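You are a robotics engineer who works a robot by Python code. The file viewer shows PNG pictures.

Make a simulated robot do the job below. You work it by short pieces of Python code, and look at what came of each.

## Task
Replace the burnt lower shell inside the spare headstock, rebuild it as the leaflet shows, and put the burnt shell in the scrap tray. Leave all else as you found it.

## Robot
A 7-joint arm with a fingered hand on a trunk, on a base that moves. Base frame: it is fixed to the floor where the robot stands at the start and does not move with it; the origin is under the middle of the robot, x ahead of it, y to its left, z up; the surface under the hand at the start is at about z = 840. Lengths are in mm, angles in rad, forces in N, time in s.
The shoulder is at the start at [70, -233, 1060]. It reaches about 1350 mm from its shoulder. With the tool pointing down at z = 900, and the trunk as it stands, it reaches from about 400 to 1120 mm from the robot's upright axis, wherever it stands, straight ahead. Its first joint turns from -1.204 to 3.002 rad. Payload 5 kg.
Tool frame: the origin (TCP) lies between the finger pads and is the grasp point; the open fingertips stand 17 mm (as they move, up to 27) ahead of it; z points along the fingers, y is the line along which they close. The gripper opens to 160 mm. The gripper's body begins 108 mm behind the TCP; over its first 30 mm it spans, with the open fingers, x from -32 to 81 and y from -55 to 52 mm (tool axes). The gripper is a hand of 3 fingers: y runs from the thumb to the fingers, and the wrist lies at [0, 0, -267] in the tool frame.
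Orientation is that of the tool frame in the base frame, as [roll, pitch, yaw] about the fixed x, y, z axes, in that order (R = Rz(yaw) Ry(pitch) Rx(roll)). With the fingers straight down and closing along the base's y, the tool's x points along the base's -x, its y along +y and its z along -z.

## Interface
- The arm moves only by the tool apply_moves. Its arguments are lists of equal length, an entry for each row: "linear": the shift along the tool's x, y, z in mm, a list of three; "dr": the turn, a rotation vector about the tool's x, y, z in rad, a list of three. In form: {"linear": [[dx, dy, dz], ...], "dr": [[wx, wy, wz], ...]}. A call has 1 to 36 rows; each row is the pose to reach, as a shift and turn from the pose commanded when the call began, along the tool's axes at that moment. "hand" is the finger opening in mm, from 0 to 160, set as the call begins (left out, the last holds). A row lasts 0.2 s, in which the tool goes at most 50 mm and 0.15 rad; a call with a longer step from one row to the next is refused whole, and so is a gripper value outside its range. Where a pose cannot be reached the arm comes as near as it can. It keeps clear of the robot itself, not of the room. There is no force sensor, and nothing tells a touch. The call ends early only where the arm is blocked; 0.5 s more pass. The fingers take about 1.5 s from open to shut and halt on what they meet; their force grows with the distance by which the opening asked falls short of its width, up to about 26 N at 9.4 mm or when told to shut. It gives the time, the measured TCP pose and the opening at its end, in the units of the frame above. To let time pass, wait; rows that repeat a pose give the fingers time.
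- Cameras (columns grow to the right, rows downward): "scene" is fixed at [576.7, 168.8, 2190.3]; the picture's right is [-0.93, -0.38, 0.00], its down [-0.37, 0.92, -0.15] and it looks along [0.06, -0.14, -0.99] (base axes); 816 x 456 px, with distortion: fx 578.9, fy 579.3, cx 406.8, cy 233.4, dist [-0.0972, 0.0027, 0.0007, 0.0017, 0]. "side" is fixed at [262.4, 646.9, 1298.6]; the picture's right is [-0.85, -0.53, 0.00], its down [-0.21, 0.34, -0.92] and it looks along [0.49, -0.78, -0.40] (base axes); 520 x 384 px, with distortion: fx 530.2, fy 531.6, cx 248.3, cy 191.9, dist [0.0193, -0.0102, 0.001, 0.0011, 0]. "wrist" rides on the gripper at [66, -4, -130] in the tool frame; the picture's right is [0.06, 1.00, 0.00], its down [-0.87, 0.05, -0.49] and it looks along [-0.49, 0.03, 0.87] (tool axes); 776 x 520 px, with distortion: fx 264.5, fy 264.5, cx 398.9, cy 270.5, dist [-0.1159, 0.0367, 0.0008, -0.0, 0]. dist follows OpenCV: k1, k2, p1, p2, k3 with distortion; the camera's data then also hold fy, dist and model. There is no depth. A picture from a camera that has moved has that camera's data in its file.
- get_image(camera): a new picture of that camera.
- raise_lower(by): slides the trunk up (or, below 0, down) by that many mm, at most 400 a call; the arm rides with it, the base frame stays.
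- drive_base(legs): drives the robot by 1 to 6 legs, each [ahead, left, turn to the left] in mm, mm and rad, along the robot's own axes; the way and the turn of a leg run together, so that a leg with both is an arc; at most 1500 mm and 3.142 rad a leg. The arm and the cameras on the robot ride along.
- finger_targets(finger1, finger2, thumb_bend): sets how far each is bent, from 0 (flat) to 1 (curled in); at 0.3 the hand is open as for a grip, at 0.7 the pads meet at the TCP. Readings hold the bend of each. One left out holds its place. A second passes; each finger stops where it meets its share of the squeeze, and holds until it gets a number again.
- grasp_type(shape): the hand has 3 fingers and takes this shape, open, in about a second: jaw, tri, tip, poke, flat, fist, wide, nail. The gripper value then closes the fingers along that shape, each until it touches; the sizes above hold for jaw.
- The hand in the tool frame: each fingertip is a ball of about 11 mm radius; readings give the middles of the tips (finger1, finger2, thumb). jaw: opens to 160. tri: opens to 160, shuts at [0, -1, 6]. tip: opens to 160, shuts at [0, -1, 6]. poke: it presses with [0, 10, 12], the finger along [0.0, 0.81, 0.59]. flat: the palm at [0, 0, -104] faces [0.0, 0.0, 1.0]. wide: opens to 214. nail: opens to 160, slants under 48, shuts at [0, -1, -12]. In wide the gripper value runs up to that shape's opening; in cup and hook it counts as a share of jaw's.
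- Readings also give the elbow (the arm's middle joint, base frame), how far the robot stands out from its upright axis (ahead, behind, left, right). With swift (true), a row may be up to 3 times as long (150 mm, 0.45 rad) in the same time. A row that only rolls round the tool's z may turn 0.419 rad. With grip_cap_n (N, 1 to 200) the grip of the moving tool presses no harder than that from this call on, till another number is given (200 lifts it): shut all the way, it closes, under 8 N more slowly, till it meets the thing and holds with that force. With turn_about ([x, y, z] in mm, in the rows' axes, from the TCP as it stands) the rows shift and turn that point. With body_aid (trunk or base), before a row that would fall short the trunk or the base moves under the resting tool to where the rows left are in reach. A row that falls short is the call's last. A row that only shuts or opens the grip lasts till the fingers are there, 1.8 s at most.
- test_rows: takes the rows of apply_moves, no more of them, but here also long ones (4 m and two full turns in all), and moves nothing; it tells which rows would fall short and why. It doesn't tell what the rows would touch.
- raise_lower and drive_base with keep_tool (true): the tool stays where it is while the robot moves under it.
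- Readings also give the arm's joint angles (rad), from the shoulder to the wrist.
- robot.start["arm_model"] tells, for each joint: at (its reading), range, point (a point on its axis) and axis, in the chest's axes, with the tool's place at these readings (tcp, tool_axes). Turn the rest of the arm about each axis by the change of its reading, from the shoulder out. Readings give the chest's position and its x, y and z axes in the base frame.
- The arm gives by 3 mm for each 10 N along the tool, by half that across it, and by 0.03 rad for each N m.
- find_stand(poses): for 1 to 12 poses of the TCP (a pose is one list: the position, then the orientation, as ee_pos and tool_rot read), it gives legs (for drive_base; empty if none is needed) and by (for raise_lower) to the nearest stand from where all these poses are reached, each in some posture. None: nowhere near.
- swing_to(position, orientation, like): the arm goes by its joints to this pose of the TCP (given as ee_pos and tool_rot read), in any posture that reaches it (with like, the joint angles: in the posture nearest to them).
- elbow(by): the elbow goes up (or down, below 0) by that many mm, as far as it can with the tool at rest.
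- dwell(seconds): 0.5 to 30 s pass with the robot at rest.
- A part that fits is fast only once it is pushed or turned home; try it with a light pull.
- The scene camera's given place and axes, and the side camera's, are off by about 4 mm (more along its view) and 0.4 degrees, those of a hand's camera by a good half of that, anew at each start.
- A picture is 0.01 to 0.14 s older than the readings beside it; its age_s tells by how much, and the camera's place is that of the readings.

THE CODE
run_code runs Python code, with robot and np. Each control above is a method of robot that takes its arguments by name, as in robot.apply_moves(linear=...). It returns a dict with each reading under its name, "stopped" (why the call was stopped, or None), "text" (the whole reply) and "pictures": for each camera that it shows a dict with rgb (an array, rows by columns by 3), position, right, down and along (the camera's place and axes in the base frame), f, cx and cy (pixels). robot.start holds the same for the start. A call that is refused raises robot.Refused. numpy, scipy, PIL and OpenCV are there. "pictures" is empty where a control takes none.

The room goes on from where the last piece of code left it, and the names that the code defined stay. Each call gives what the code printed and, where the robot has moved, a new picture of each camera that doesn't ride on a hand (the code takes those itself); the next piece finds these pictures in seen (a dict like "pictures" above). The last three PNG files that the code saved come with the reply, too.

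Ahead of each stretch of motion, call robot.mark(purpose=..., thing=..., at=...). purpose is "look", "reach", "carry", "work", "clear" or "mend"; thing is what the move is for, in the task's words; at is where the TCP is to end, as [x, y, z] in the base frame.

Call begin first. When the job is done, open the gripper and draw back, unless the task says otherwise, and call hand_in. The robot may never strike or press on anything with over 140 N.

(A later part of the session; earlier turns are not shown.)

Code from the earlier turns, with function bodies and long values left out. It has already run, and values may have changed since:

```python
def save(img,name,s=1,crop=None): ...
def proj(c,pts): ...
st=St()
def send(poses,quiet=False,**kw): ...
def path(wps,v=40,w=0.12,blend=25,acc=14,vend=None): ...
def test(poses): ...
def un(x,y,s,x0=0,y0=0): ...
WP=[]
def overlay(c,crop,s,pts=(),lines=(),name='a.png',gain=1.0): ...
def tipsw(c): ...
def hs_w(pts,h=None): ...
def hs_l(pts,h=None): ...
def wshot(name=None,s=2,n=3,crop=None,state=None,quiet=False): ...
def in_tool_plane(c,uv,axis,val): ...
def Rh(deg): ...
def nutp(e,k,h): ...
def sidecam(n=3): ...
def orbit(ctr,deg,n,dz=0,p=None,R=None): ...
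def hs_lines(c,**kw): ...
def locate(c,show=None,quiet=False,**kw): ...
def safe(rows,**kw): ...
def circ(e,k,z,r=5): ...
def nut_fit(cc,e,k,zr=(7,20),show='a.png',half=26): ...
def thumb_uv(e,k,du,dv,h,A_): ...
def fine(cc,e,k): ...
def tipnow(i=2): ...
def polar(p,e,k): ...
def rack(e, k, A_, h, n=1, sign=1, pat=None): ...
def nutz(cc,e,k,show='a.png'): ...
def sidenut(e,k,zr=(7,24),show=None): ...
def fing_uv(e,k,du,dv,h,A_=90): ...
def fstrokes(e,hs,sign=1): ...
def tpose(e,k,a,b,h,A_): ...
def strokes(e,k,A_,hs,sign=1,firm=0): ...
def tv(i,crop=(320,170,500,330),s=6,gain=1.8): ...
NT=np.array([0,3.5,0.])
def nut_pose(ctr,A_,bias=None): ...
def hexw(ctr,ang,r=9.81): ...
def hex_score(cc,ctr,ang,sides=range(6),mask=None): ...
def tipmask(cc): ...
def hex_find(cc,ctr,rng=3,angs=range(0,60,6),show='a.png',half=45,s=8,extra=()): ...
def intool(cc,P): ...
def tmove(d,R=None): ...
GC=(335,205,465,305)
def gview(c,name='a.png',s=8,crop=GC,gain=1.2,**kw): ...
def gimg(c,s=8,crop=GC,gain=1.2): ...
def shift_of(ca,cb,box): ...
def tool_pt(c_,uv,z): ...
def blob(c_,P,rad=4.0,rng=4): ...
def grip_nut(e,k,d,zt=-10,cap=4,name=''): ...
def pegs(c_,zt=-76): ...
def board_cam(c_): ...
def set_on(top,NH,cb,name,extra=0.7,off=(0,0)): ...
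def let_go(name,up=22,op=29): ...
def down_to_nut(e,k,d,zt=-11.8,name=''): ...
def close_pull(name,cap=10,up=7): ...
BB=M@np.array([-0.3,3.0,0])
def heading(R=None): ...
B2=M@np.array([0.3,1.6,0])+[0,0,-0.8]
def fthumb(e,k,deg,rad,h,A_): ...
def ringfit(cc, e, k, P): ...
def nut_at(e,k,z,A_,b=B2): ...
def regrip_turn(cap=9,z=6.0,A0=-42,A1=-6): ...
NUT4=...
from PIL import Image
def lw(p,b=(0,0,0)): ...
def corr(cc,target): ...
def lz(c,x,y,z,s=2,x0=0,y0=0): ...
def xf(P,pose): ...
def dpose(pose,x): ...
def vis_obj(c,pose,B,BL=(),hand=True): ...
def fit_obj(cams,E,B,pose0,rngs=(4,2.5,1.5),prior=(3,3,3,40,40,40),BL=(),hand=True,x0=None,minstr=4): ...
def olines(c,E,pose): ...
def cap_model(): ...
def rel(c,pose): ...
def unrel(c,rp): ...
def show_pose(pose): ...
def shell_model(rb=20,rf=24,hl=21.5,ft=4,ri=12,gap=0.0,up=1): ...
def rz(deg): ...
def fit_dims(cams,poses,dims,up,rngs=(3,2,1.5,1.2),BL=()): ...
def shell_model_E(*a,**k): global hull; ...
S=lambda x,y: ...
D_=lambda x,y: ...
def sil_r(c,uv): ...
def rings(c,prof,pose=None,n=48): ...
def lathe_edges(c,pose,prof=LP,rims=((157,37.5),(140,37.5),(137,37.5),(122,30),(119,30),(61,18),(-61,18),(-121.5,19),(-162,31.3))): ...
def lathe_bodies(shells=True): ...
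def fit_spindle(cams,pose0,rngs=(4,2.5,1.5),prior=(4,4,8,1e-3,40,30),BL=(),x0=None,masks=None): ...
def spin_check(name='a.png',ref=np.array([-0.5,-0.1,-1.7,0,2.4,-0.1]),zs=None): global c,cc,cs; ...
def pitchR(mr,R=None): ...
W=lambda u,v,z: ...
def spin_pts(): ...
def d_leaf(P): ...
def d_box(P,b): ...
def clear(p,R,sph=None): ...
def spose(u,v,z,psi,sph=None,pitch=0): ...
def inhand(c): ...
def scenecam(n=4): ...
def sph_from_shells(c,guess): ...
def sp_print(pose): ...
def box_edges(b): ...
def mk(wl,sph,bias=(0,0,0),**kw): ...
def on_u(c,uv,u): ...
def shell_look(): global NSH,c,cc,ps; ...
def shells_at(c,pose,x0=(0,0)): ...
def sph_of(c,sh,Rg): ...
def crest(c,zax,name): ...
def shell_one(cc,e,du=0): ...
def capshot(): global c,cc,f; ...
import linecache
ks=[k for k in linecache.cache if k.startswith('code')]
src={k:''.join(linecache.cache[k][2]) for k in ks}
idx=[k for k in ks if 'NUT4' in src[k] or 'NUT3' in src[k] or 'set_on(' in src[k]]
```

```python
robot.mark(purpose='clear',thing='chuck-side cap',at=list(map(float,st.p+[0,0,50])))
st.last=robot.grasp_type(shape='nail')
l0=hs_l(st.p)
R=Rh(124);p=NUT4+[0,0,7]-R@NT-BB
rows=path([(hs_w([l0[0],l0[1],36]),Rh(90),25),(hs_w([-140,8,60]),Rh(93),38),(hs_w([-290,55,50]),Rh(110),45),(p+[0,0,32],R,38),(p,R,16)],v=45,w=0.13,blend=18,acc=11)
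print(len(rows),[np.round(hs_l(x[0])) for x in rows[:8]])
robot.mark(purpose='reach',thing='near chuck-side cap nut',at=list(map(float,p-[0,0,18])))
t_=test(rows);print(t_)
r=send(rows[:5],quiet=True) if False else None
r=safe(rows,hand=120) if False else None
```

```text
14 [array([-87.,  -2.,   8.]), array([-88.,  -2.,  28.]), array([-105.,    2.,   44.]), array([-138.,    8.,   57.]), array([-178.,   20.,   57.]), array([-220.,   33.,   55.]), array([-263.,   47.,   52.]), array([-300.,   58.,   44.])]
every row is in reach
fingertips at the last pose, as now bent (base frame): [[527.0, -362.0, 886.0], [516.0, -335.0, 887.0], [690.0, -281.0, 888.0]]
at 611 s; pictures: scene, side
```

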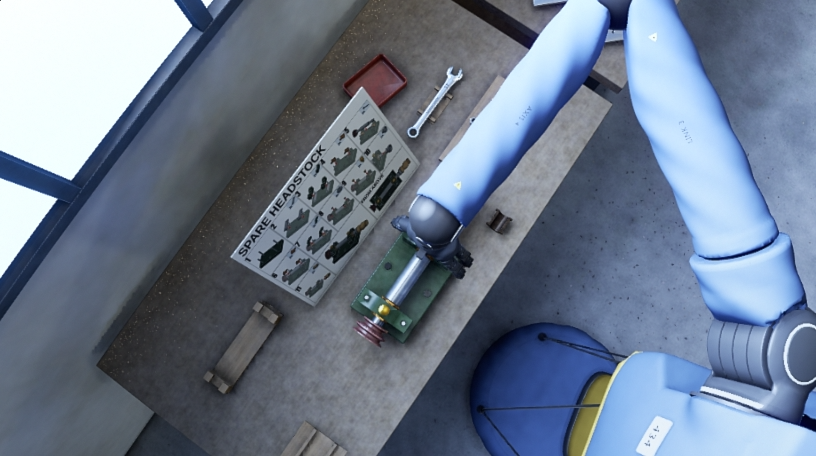

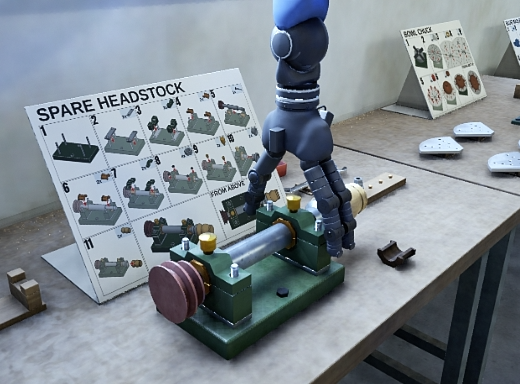

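```python
r=safe(path([(hs_w([l0[0]-2,l0[1],42]),Rh(90),25)],v=25,acc=14),quiet=True)
rows=path([(hs_w([-130,8,62]),Rh(93),38),(hs_w([-290,55,50]),Rh(110),45),(p+[0,0,32],R,38),(p,R,16)],v=45,w=0.13,blend=18,acc=11)
r=safe(rows,hand=30)
c=wshot(n=5);cb=board_cam(c)
P,a,s_=hex_find(cb,NUT4,rng=4,show='a.png');print(hs_l(P),a,s_,'in tool',intool(cb,P))
```

```text
t 614.7 pos [ 604.2 -314.   894.5] H [-390.36   84.07  894.5 ] err [0.82 0.84 1.05] rot err [-0.   2.8 -0.2] open 30.1 stop None
   tips [[15.2, 25.0, -12.7], [-15.6, 25.2, -11.6], [0.0, -26.7, -13.2]] q [1.913, 1.257, -2.229, 1.915, -1.229, -0.016, -1.328]
pic 225 tcp local [-391.55   87.54  -41.38] off cmd [1.38 2.07 0.22] rot [-0.4  3.4 -1. ]
  board fit: spacing 39.85 dz 0.39 shift [0.15 0.89 0.  ]
[-395.07   85.43  -48.6 ] 1.5341483993774072 32.59476469437578 in tool [1.38 4.51 7.62]
at 615 s; pictures: scene, side, a.png
```

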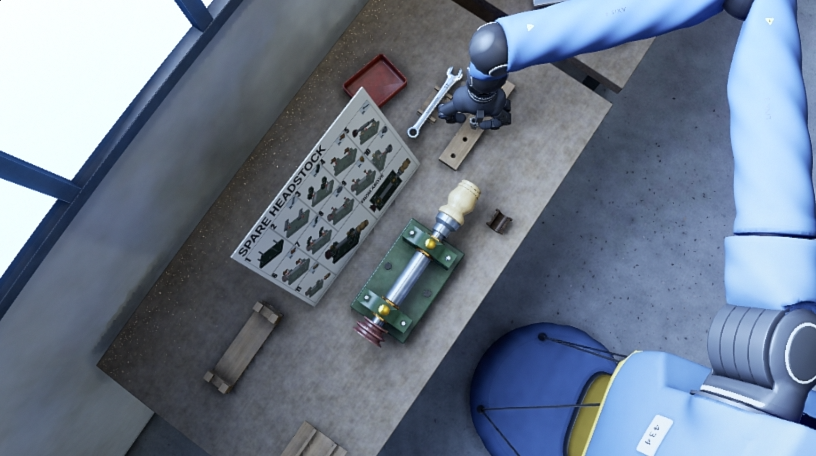

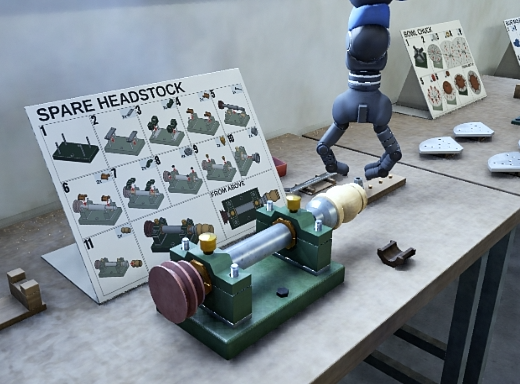

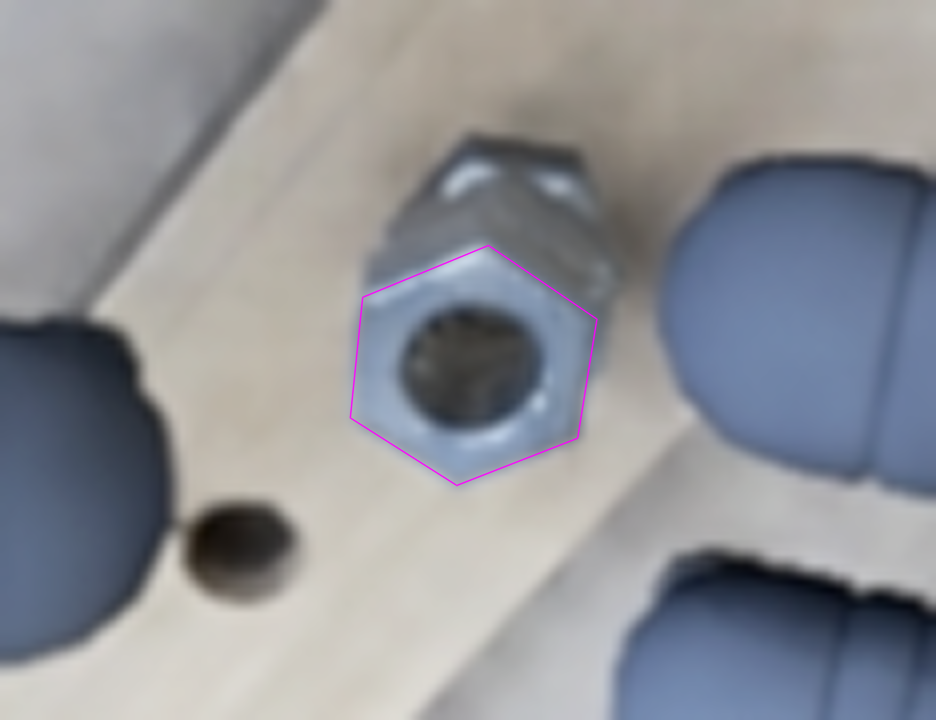

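```python
def down_board(cb,P,ang,name,zt=-11.0):
    d=intool(cb,P);A_=heading(cb['R']);da=(ang-A_+30)%60-30
    p,R=tmove([d[0]*0.9,(d[1]-3.3)*0.9,d[2]-zt]);R=rz(da)@R
    robot.mark(purpose='reach',thing=name,at=list(map(float,p)))
    send(path([(p,R)],v=12,acc=6),quiet=True)
    c=wshot(n=5,quiet=True);cb=board_cam(c)
    P2,a,s_=hex_find(cb,P,show='a.png');d=intool(cb,P2);print('down: nut',hs_l(P2),round(a),round(s_),'in tool',d,'raw',intool(c,P2),st.last['fingertips'])
    return cb,P2,a,d
cb,P,a,d=down_board(cb,P,a,'near chuck-side cap nut')
cs=sidecam(8);save(cs['rgb'],'s.png',10,(320,140,410,210))
```

```text
board fit: spacing 40.26 dz -0.57 shift [-0.55  0.45  0.  ]
down: nut [-394.75   85.51  -48.6 ] 4 33 in tool [ -0.84   4.83 -10.43] raw [-0.13  4.74 -9.85] [[15.2, 25.0, -12.7], [-15.6, 25.2, -11.6], [0.0, -26.7, -13.2]]
at 616 s; pictures: scene, side, a.png, s.png
```

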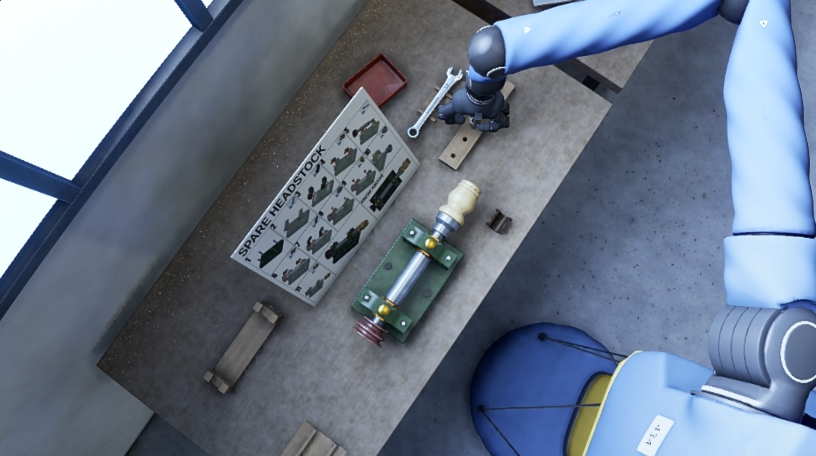

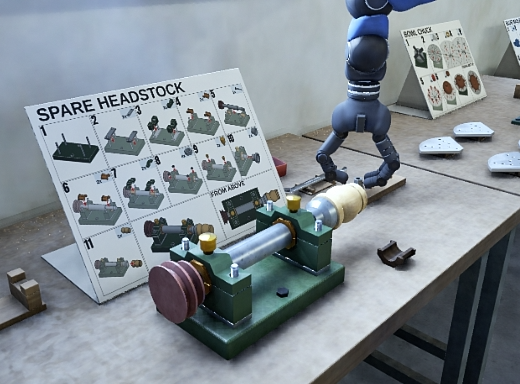

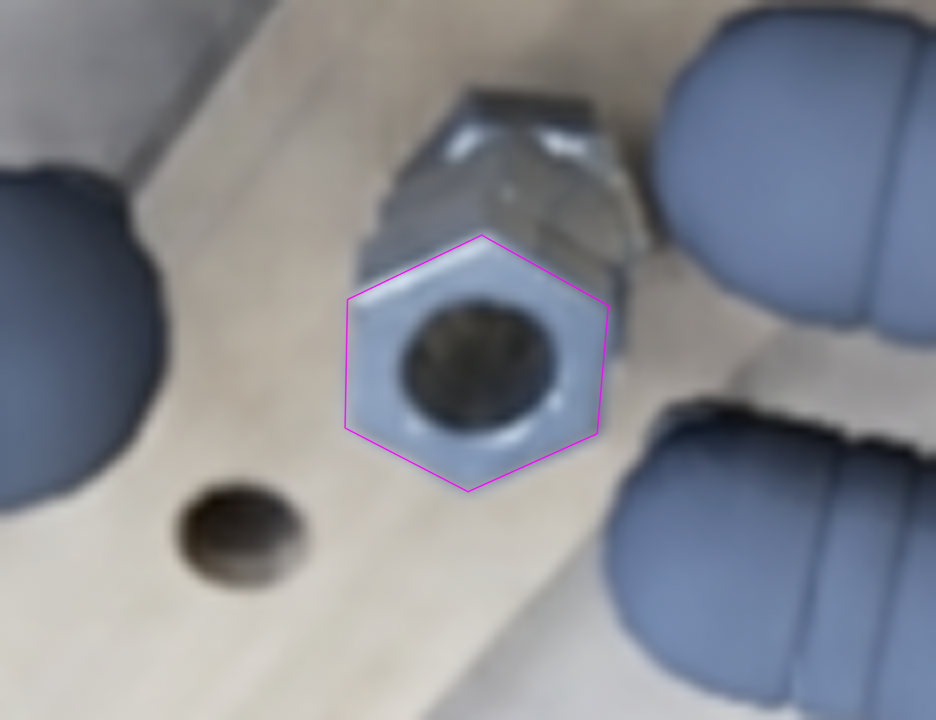

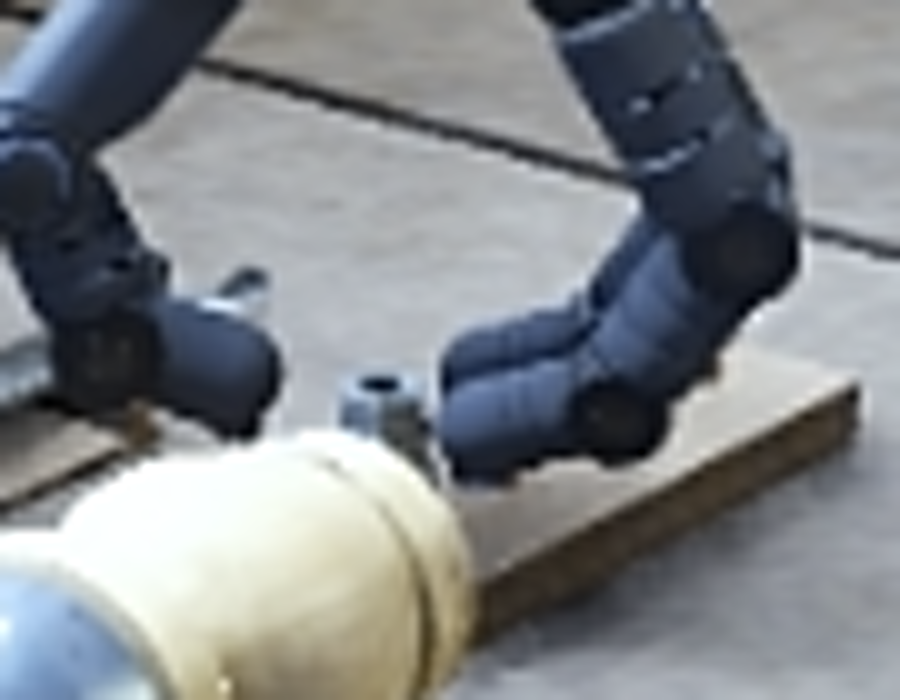

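```python
def pinch_lift(d,name,cap=5,zt=-11.2,up=9):
    p,R=tmove([d[0]*0.6,(d[1]-3.3)*0.7,np.clip(d[2]-zt,-1,1.5)])
    robot.mark(purpose='reach',thing=name,at=list(map(float,p)))
    r=send([(p,R)]*4,hand=0,grip_cap_n=cap)
    c0=c1=wshot(n=4,quiet=True);t=np.array(r['fingertips'])
    if max(t[0,1],t[1,1])<16.5 and t[2,1]>-19:
        robot.mark(purpose='carry',thing=name,at=list(map(float,st.p+[0,0,up])))
        send([tmove([0,0,-up*.28]),tmove([0,0,-up*.64]),tmove([0,0,-up])])
        c1=wshot(n=5,quiet=True)
    else: print('not lifted')
    save(np.hstack([gimg(c0,7),gimg(c1,7)]),'a.png');return c1
c=pinch_lift(d,'near chuck-side cap nut')
```

```text
t 616.9 pos [ 603.7 -316.9  873.9] H [-393.3    84.22  873.9 ] err [ 2.05 -0.62 -0.15] rot err [-1.1  0.2  5.9] open 4.8 stop None
   tips [[15.0, 10.9, -10.8], [-15.0, 10.7, -10.7], [0.1, -17.2, -11.6]] q [1.813, 1.269, -2.15, 1.899, -1.22, -0.049, -1.311]
t 617.8 pos [ 603.9 -316.   882.3] H [-392.38   84.22  882.3 ] err [ 2.25  0.28 -0.75] rot err [-0.4 -1.8  5.9] open 3.6 stop None
   tips [[15.0, 10.9, -10.8], [-15.5, 10.7, -11.8], [0.2, -16.7, -12.8]] q [1.824, 1.272, -2.142, 1.906, -1.234, -0.045, -1.307]
at 618 s; pictures: scene, side, a.png
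```

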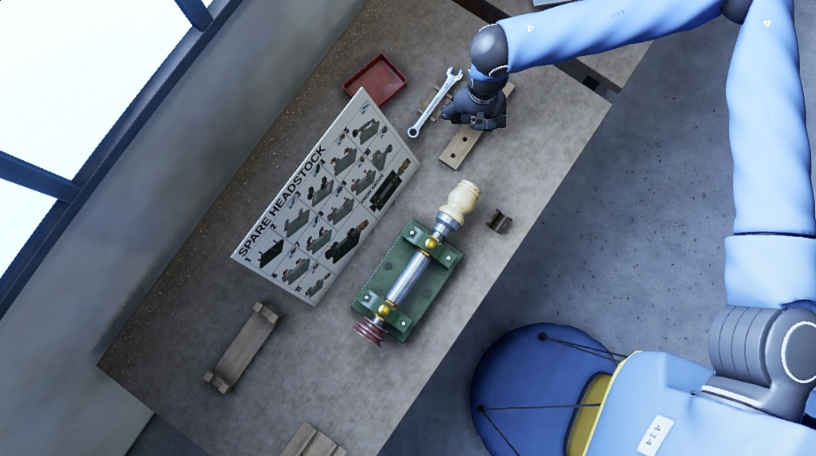

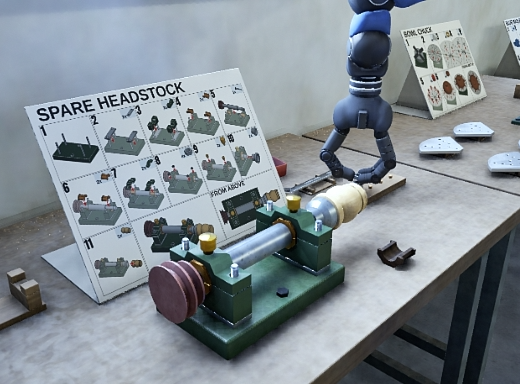

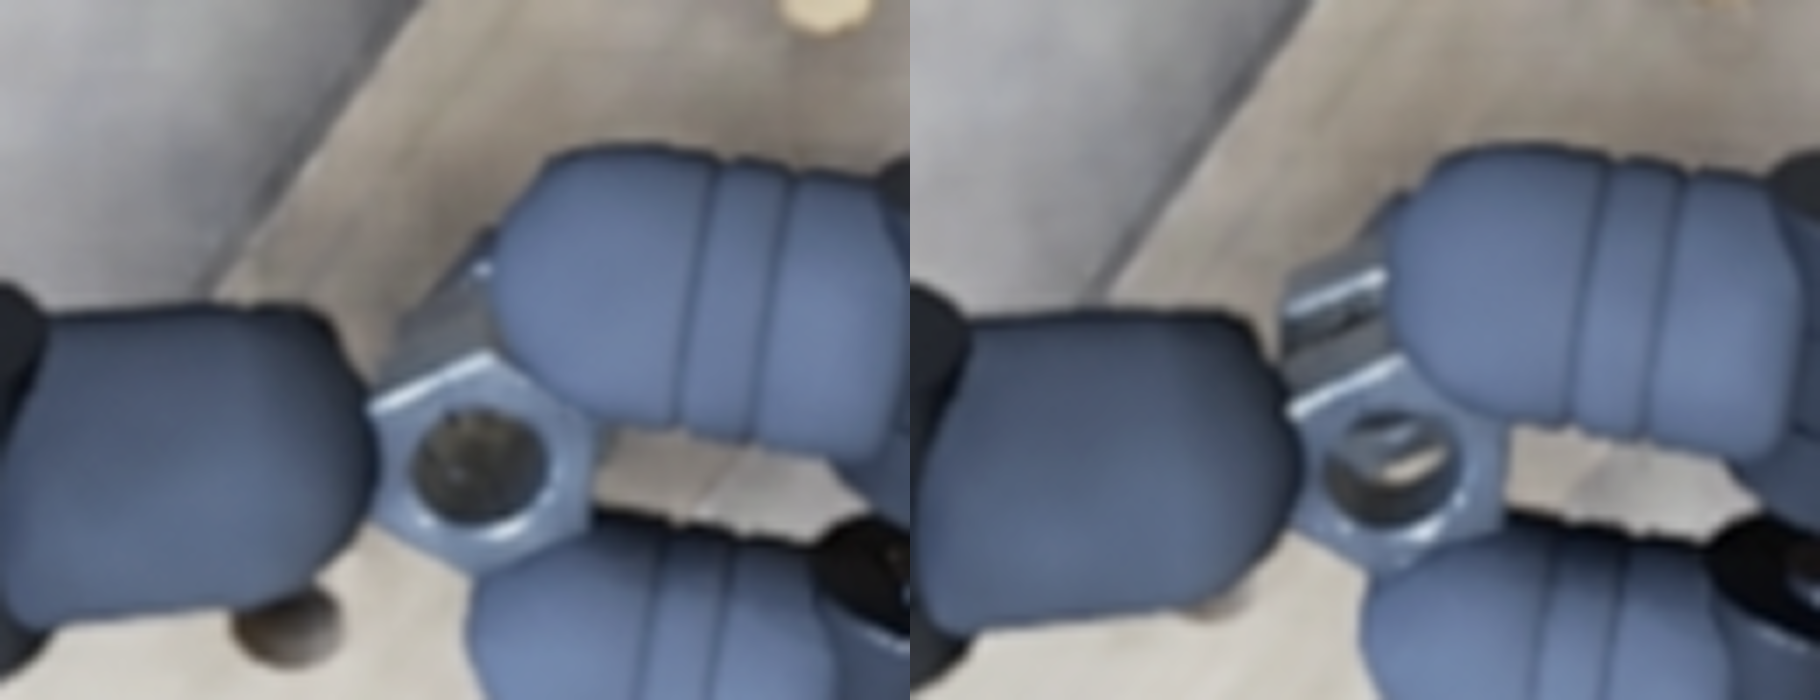

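```python
def held(c,z=-11.3,show=None):
    "hex fit of the held nut's top in the tool plane z"
    P,a,s_=hex_find(c,c['tcp']+c['R']@np.array([0,3.5,z]),rng=2,show=show)
    d=intool(c,P);o=intool(c,np.array(c['position']));t=np.array(c['tips']);xg=0.29*(t[0,1]-t[1,1])
    s=(xg-o[0])/(d[0]-o[0]);dg=o+(d-o)*s
    print('  held: plane',d,'angle rel',round((a-heading(c['R'])+30)%60-30,1),round(s_),'geom',dg);return d,dg
NHp,NHg=held(c,show='b.png');print(in_tool_plane(c,un(1393-910,471,7,GC[0],GC[1]),2,-11.3))
NH=np.array([0.3*NHp[0]+0.7*NHg[0],NHp[1],0.3*NHp[2]+0.7*NHg[2]])
R=Rh(165);p=nutp(-1,-1,15+8+5)-R@NH-B2
rows=path([(st.p+[0,0,30],st.R,22),(hs_w([-350,62,40]),Rh(130),38),(hs_w([-230,0,62]),Rh(148),42),(p+[0,0,40],Rh(163),38),(p+[0,0,16],R,20),(p,R,10)],v=42,w=0.13,blend=16,acc=10)
print(len(rows))
robot.mark(purpose='carry',thing='near chuck-side cap nut',at=list(map(float,p-[0,0,14])))
safe(rows,grip_cap_n=4)
c=wshot(n=6);cc=locate(c);held(cc)
print('stud top in tool',intool(cc,nutp(-1,-1,15)),'NH',NH)
gview(cc,'a.png',lines=[proj(cc,circ(-1,-1,15))]+hs_lines(cc,nuts=()))
save(c['rgb'],'w.png',2)
```

```text
  held: plane [  0.31   2.53 -11.3 ] angle rel 18.9 22 geom [  0.06   2.55 -10.87]
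[ -0.09   2.5  -11.3 ]
16
t 621.4 pos [541.1  16.  950.8] H [-82.11 -49.57 950.8 ] err [ 2.52 -1.02 -2.05] rot err [1.9 0.2 0.2] open 3.3 stop None
   tips [[15.0, 10.9, -10.8], [-15.5, 10.7, -11.8], [0.2, -16.7, -12.8]] q [1.874, 0.81, -2.089, 2.318, -1.216, -0.047, -1.218]
pic 229 tcp local [-82.66 -46.99  16.57] off cmd [ 0.07  2.08 -1.24] rot [ 1.  -0.3 -1.3]
  fit: tcp shift [ 1.36 -0.56  0.29] rot [-4.05 -2.28 -0.48] n 460 md 0.29
  held: plane [  0.31   2.53 -11.3 ] angle rel 18.8 22 geom [  0.06   2.55 -10.86]
stud top in tool [0.5  3.59 1.86] NH [  0.13   2.53 -11.  ]
at 621 s; pictures: scene, side, b.png, a.png, w.png
```

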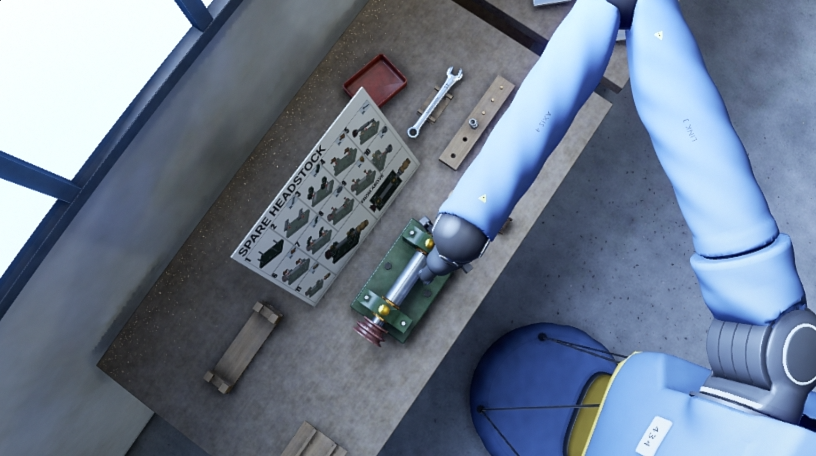

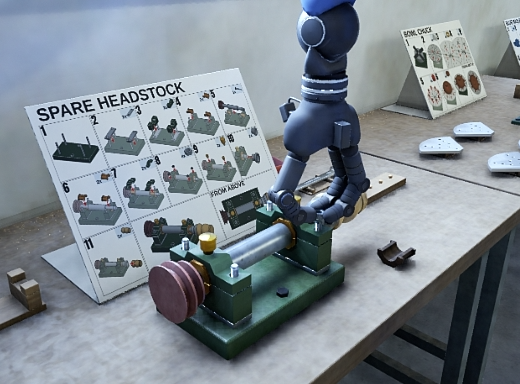

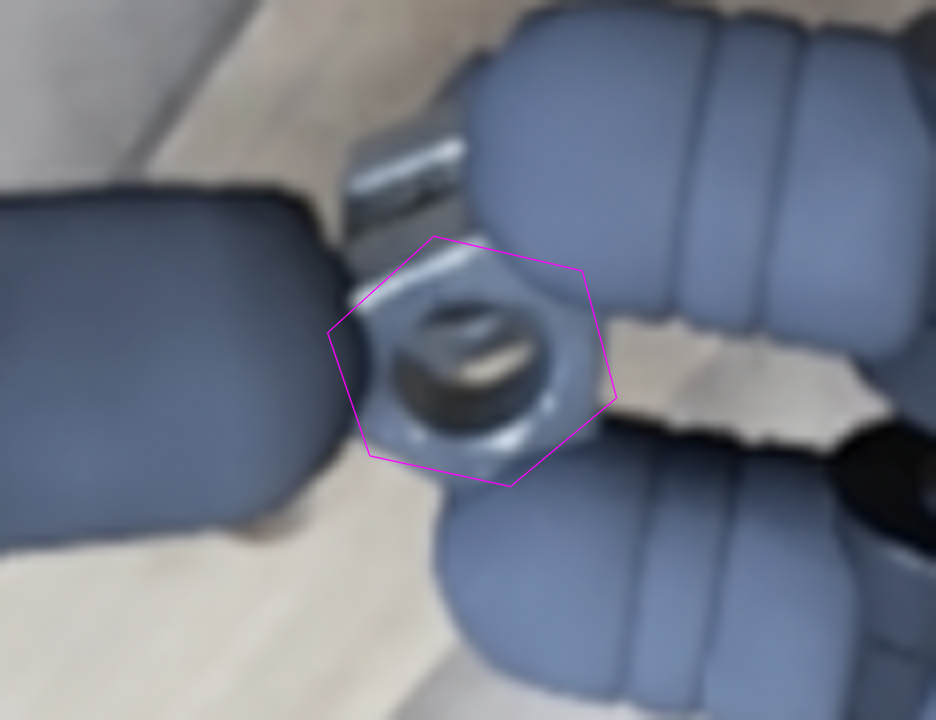

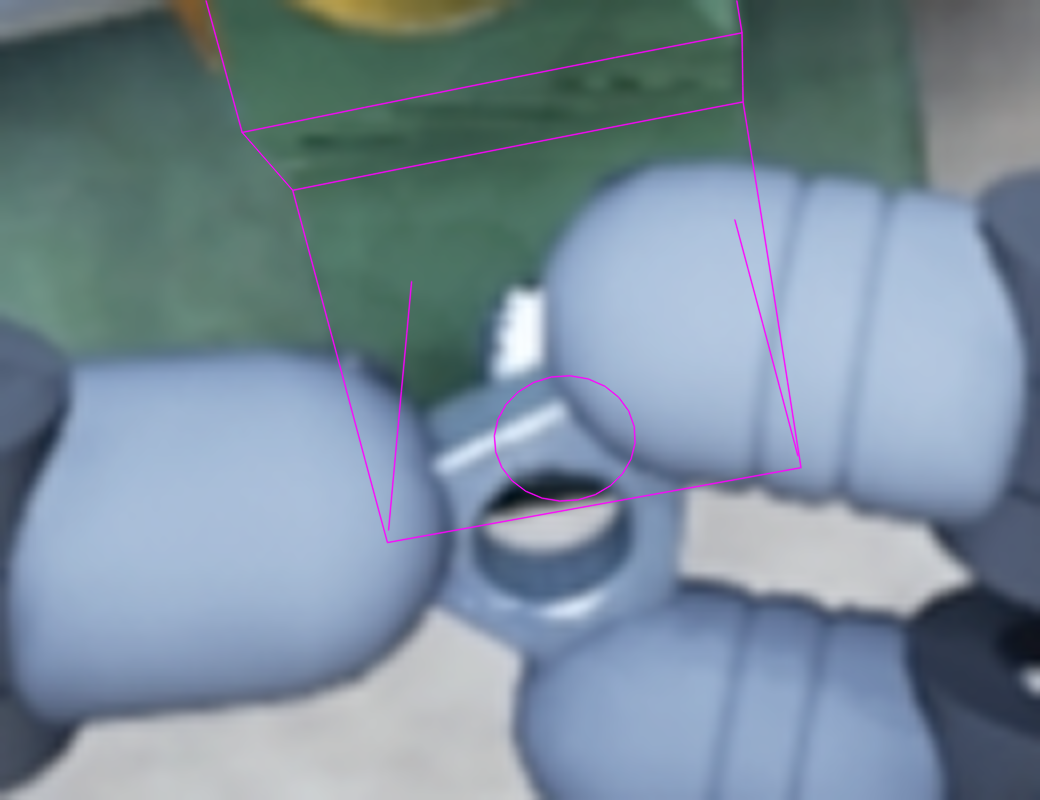

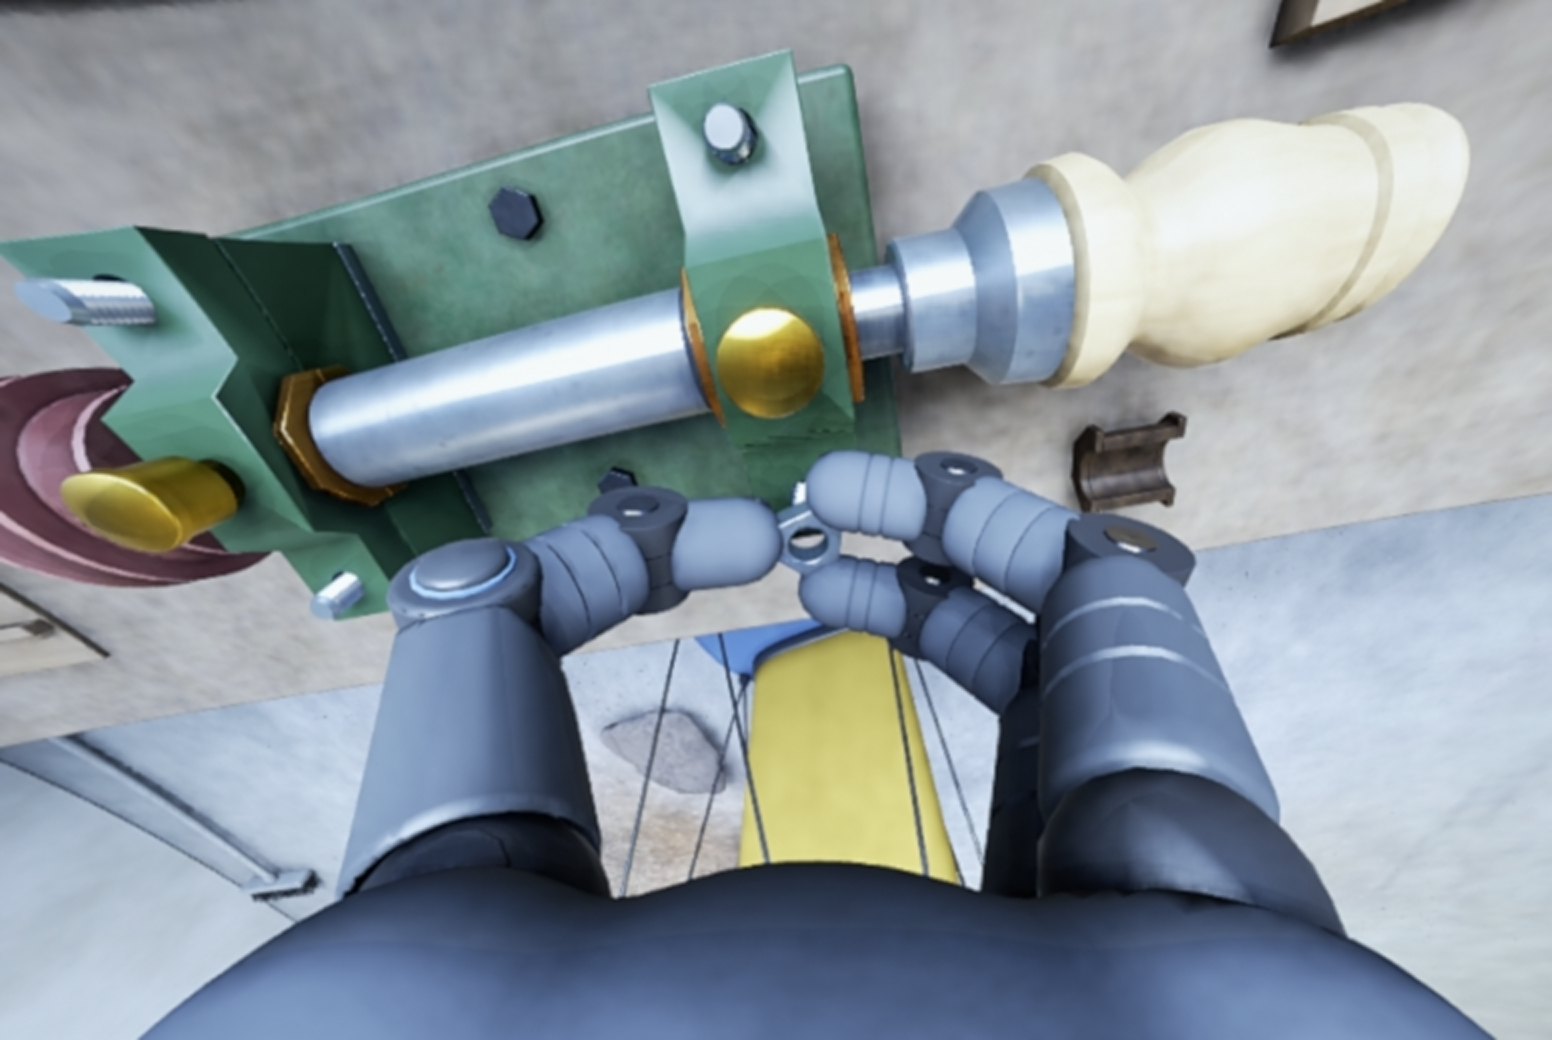

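```python
def studcheck(cc,name='a.png',which=((-1,1),(-1,-1),(1,1),(1,-1)),half=16):
    ims=[]
    for e,k in which:
        x,y=proj(cc,[nutp(e,k,10)])[0]
        if not(half<x<776-half and half<y<520-half): continue
        cr=(int(x-half),int(y-half),int(x)+half,int(y)+half)
        overlay(cc,cr,14,lines=[proj(cc,circ(e,k,15,4.2)),proj(cc,circ(e,k,14.2,5)),proj(cc,circ(e,k,0,5))],name=name,gain=1.1);ims.append(np.array(Image.open(name))[:half*28,:half*28])
    save(np.hstack(ims),name)
studcheck(cc)
```

```text
at 621 s; pictures: a.png
```

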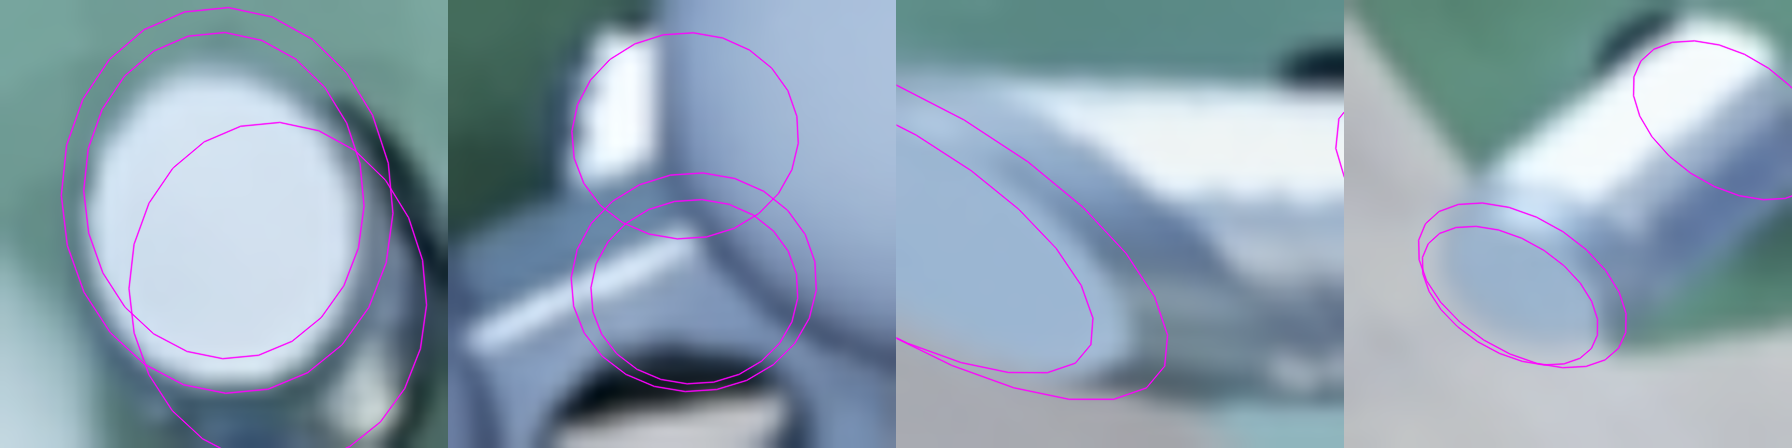

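```python
rows=[tmove([-0.1,0.7,z]) for z in(2,4.2,6.3,8.3)]
r=send(rows)
c=wshot(n=6);cc=locate(c)
print('stud top in tool',intool(cc,nutp(-1,-1,15)),'NH',NH)
gview(cc,'a.png',lines=[proj(cc,circ(-1,-1,15,4.2))])
```

```text
t 622.4 pos [538.8  16.5 943. ] H [-82.12 -51.92 943.  ] err [ 0.63  0.06 -1.55] rot err [ 1.8 -2.1  0.2] open 3.6 stop None
   tips [[15.0, 10.9, -10.8], [-15.5, 10.7, -11.8], [0.2, -16.7, -12.8]] q [1.861, 0.81, -2.094, 2.314, -1.211, -0.065, -1.222]
pic 230 tcp local [-83.44 -47.42   8.11] off cmd [-0.07  1.93 -1.4 ] rot [ 1.3 -3.   0.6]
  fit: tcp shift [ 1.81 -0.22  0.7 ] rot [-3.64 -2.76 -2.59] n 461 md 0.32
stud top in tool [ 0.54  3.24 -6.19] NH [  0.13   2.53 -11.  ]
at 622 s; pictures: scene, side, a.png
```

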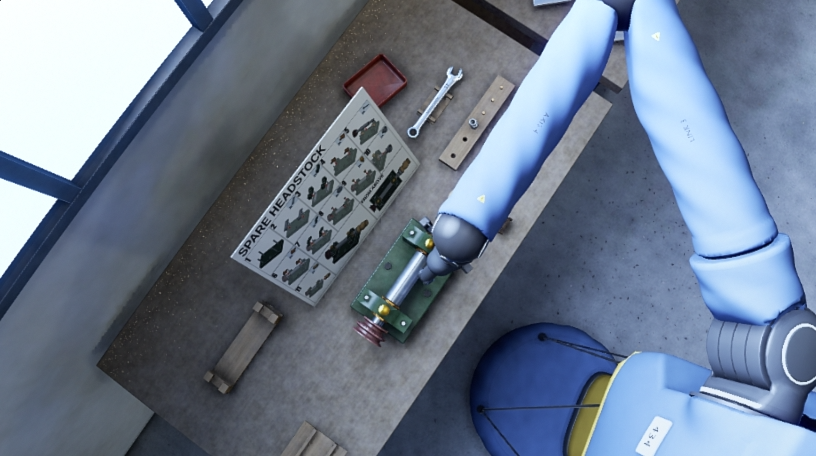

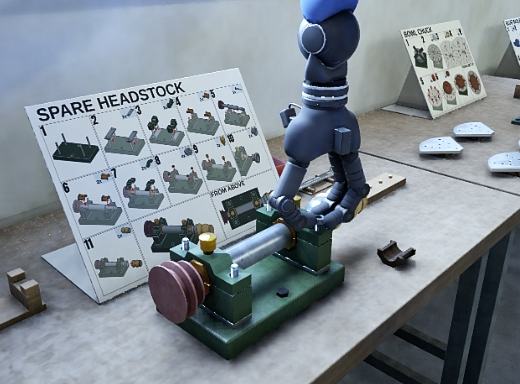

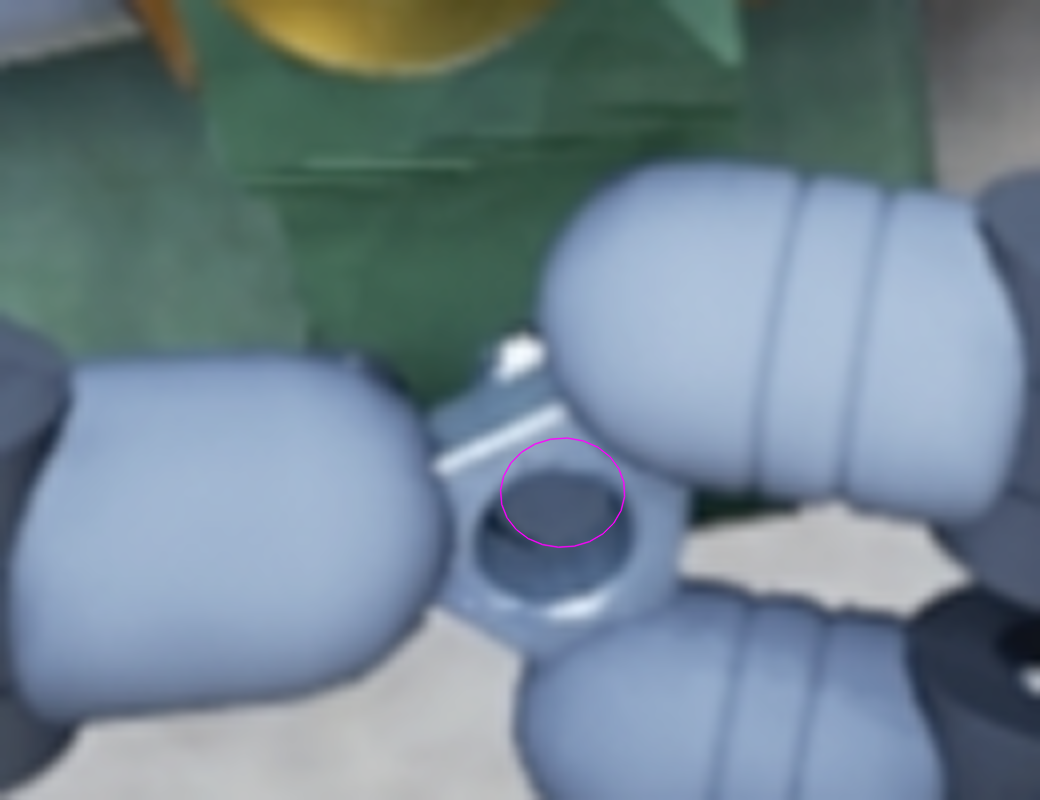

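```python
def start_nut(e,k,cc,name,dxy=(0,0),deg=-19,press=0.4):
    d=intool(cc,nutp(e,k,14))-NH
    p1,R1=tmove([dxy[0],dxy[1],d[2]+press])
    rows=[(st.p+(p1-st.p)*f,R1) for f in(0.4,0.75,1)]
    ctr=p1+R1@np.array([NH[0],NH[1],0])
    rows+=orbit(ctr,deg,3,dz=-0.1,p=p1,R=R1)
    robot.mark(purpose='work',thing=name,at=list(map(float,rows[-1][0])))
    r=send(rows,grip_cap_n=6)
    c=wshot(n=6);cc=locate(c)
    print('stud top in tool',intool(cc,nutp(e,k,15)),'NH',NH)
    gview(cc,'a.png',lines=[proj(cc,circ(e,k,15,4.2))]);return c,cc
c,cc=start_nut(-1,-1,cc,'near chuck-side cap nut',dxy=(0,0.2))
cs=sidecam(8);save(cs['rgb'],'s.png',10,(270,180,370,260))
```

```text
t 624.1 pos [540.3  16.  936.3] H [-82.28 -50.35 936.3 ] err [ 1.53  0.2  -1.94] rot err [-4.7 -0.9  4.8] open 3.5 stop None
   tips [[15.4, 9.7, -11.8], [-15.5, 10.7, -11.8], [0.2, -16.7, -12.8]] q [1.847, 0.805, -2.091, 2.309, -1.215, -0.073, -0.897]
pic 231 tcp local [-84.1  -47.07   1.7 ] off cmd [-0.23  1.55 -1.49] rot [-4.6 -0.9  6. ]
  fit: tcp shift [ 1.93 -0.14  0.7 ] rot [-4.57 -2.38 -3.66] n 329 md 0.27
stud top in tool [  0.98   2.75 -12.57] NH [  0.13   2.53 -11.  ]
at 624 s; pictures: scene, side, a.png, s.png
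```

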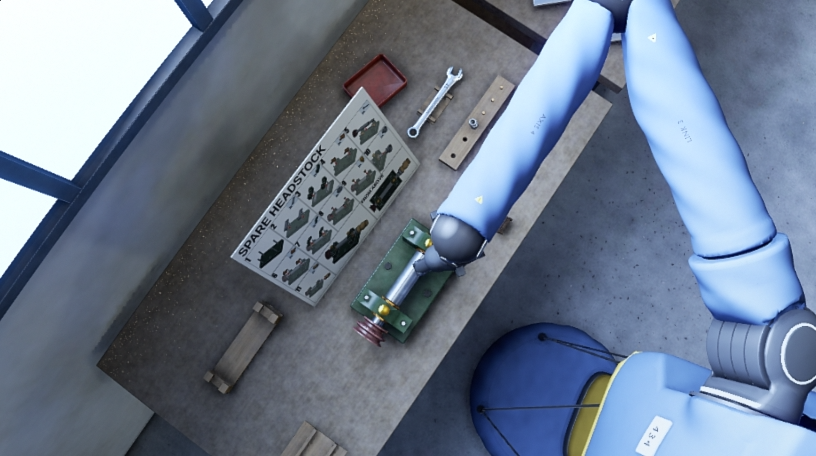

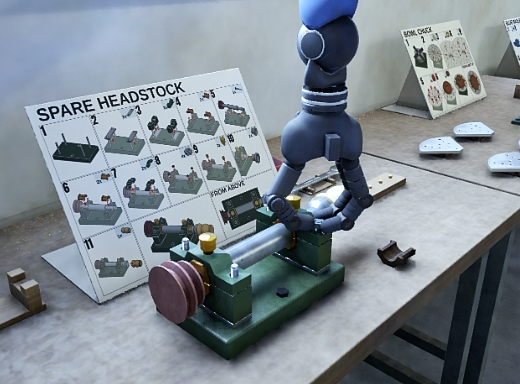

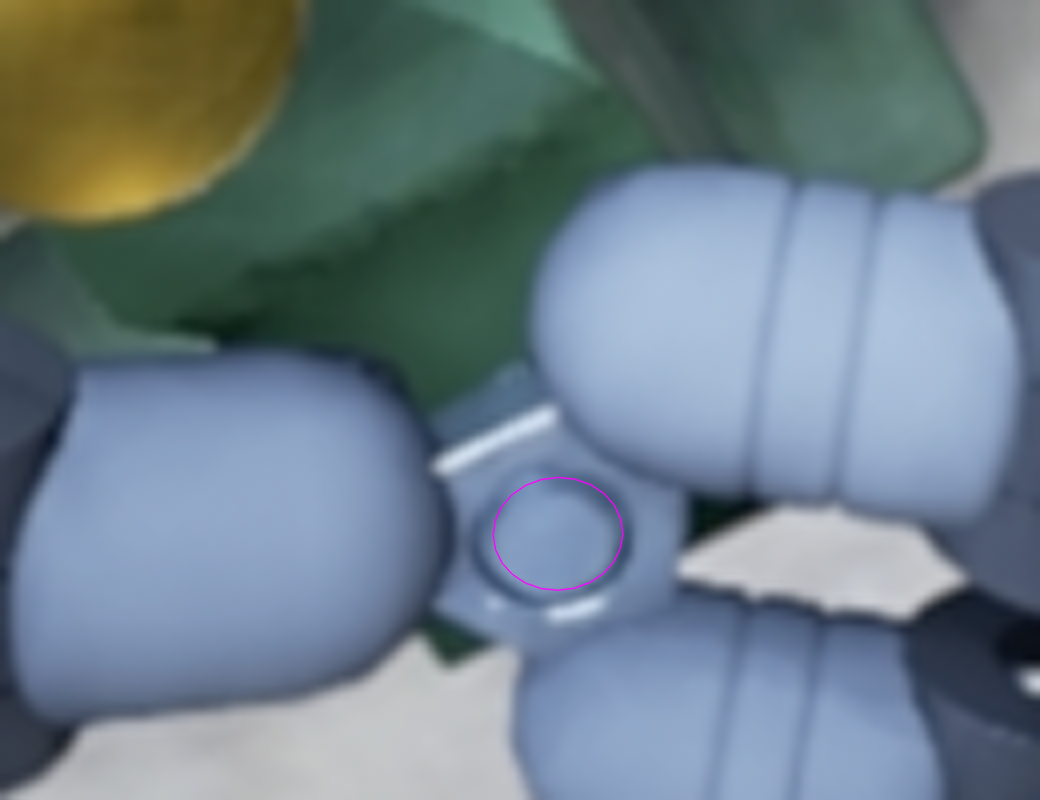

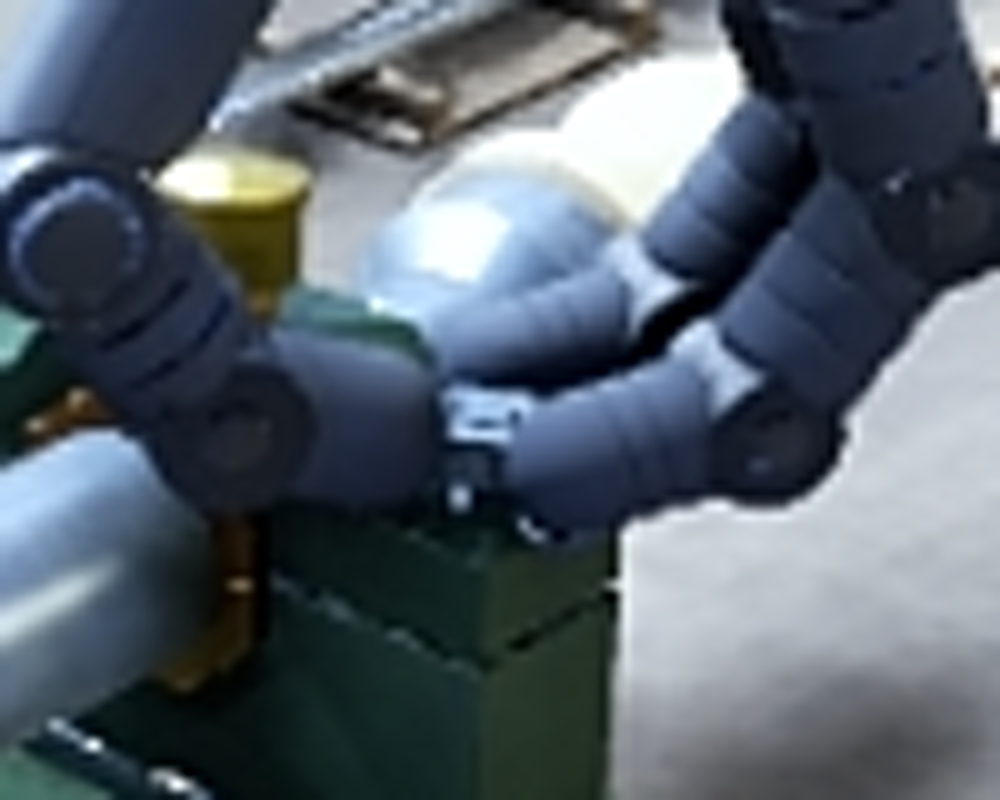

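```python
robot.mark(purpose='clear',thing='near chuck-side cap nut',at=list(map(float,st.p+[0,0,20])))
send([tmove([0,0,-0.8])]*2+[tmove([0,0,-4]),tmove([0,0,-12]),tmove([0,0,-22])],hand=26,quiet=True)
p,R=tpose(-1,-1,16,24,14,255)
rows=path([(st.p+[0,0,36],Rh(165),30),(p+[0,0,46],Rh(250),35),(p+[0,0,18],R,22),(p,R,14)],v=35,w=0.14,blend=12)
print(len(rows),[np.round(hs_l(x[0])[2]) for x in rows],[round(heading(x[1])%360) for x in rows])
robot.mark(purpose='reach',thing='near chuck-side cap nut',at=list(map(float,p)))
safe(rows,hand=140,grip_cap_n=200)
c=wshot('w.png',2,n=5);cc=locate(c)
print('thumb',polar(tipsw(cc)[2],-1,-1))
print(nut_fit(cc,-1,-1,zr=(10,18)),sidenut(-1,-1,(10,18),show='b.png'))
```

```text
17 [np.float64(31.0), np.float64(44.0), np.float64(59.0), np.float64(62.0), np.float64(62.0), np.float64(62.0), np.float64(63.0), np.float64(63.0), np.float64(63.0), np.float64(64.0), np.float64(64.0), np.float64(64.0), np.float64(65.0), np.float64(63.0), np.float64(45.0), np.float64(30.0), np.float64(19.0)] [149, 156, 164, 172, 180, 188, 195, 203, 211, 219, 227, 235, 243, 250, 254, 255, 255]
t 630.3 pos [581.4 -27.7 952.8] H [-115.95   -0.7   952.8 ] err [ 0.98 -0.12 -1.45] rot err [-1.2 -0.1  2.4] open 140.3 stop None
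   tips [[15.1, 80.7, 6.5], [-14.8, 80.8, 5.8], [0.7, -81.6, 4.6]] q [1.934, 0.859, -2.157, 2.225, -1.19, 0.0, -2.939]
pic 232 tcp local [-116.56    1.63   18.35] off cmd [ 0.73  0.26 -0.85] rot [-1.   1.3  2. ]
  fit: tcp shift [1.22 0.78 0.99] rot [-2.63 -2.92  2.93] n 267 md 0.27
thumb [107.7  29.7  14.5]
(np.float64(34.3), np.float64(14.36), np.float64(33.5)) (np.float64(22.7), np.float64(13.92), np.float64(58.8))
at 630 s; pictures: scene, side, w.png, a.png, b.png
```

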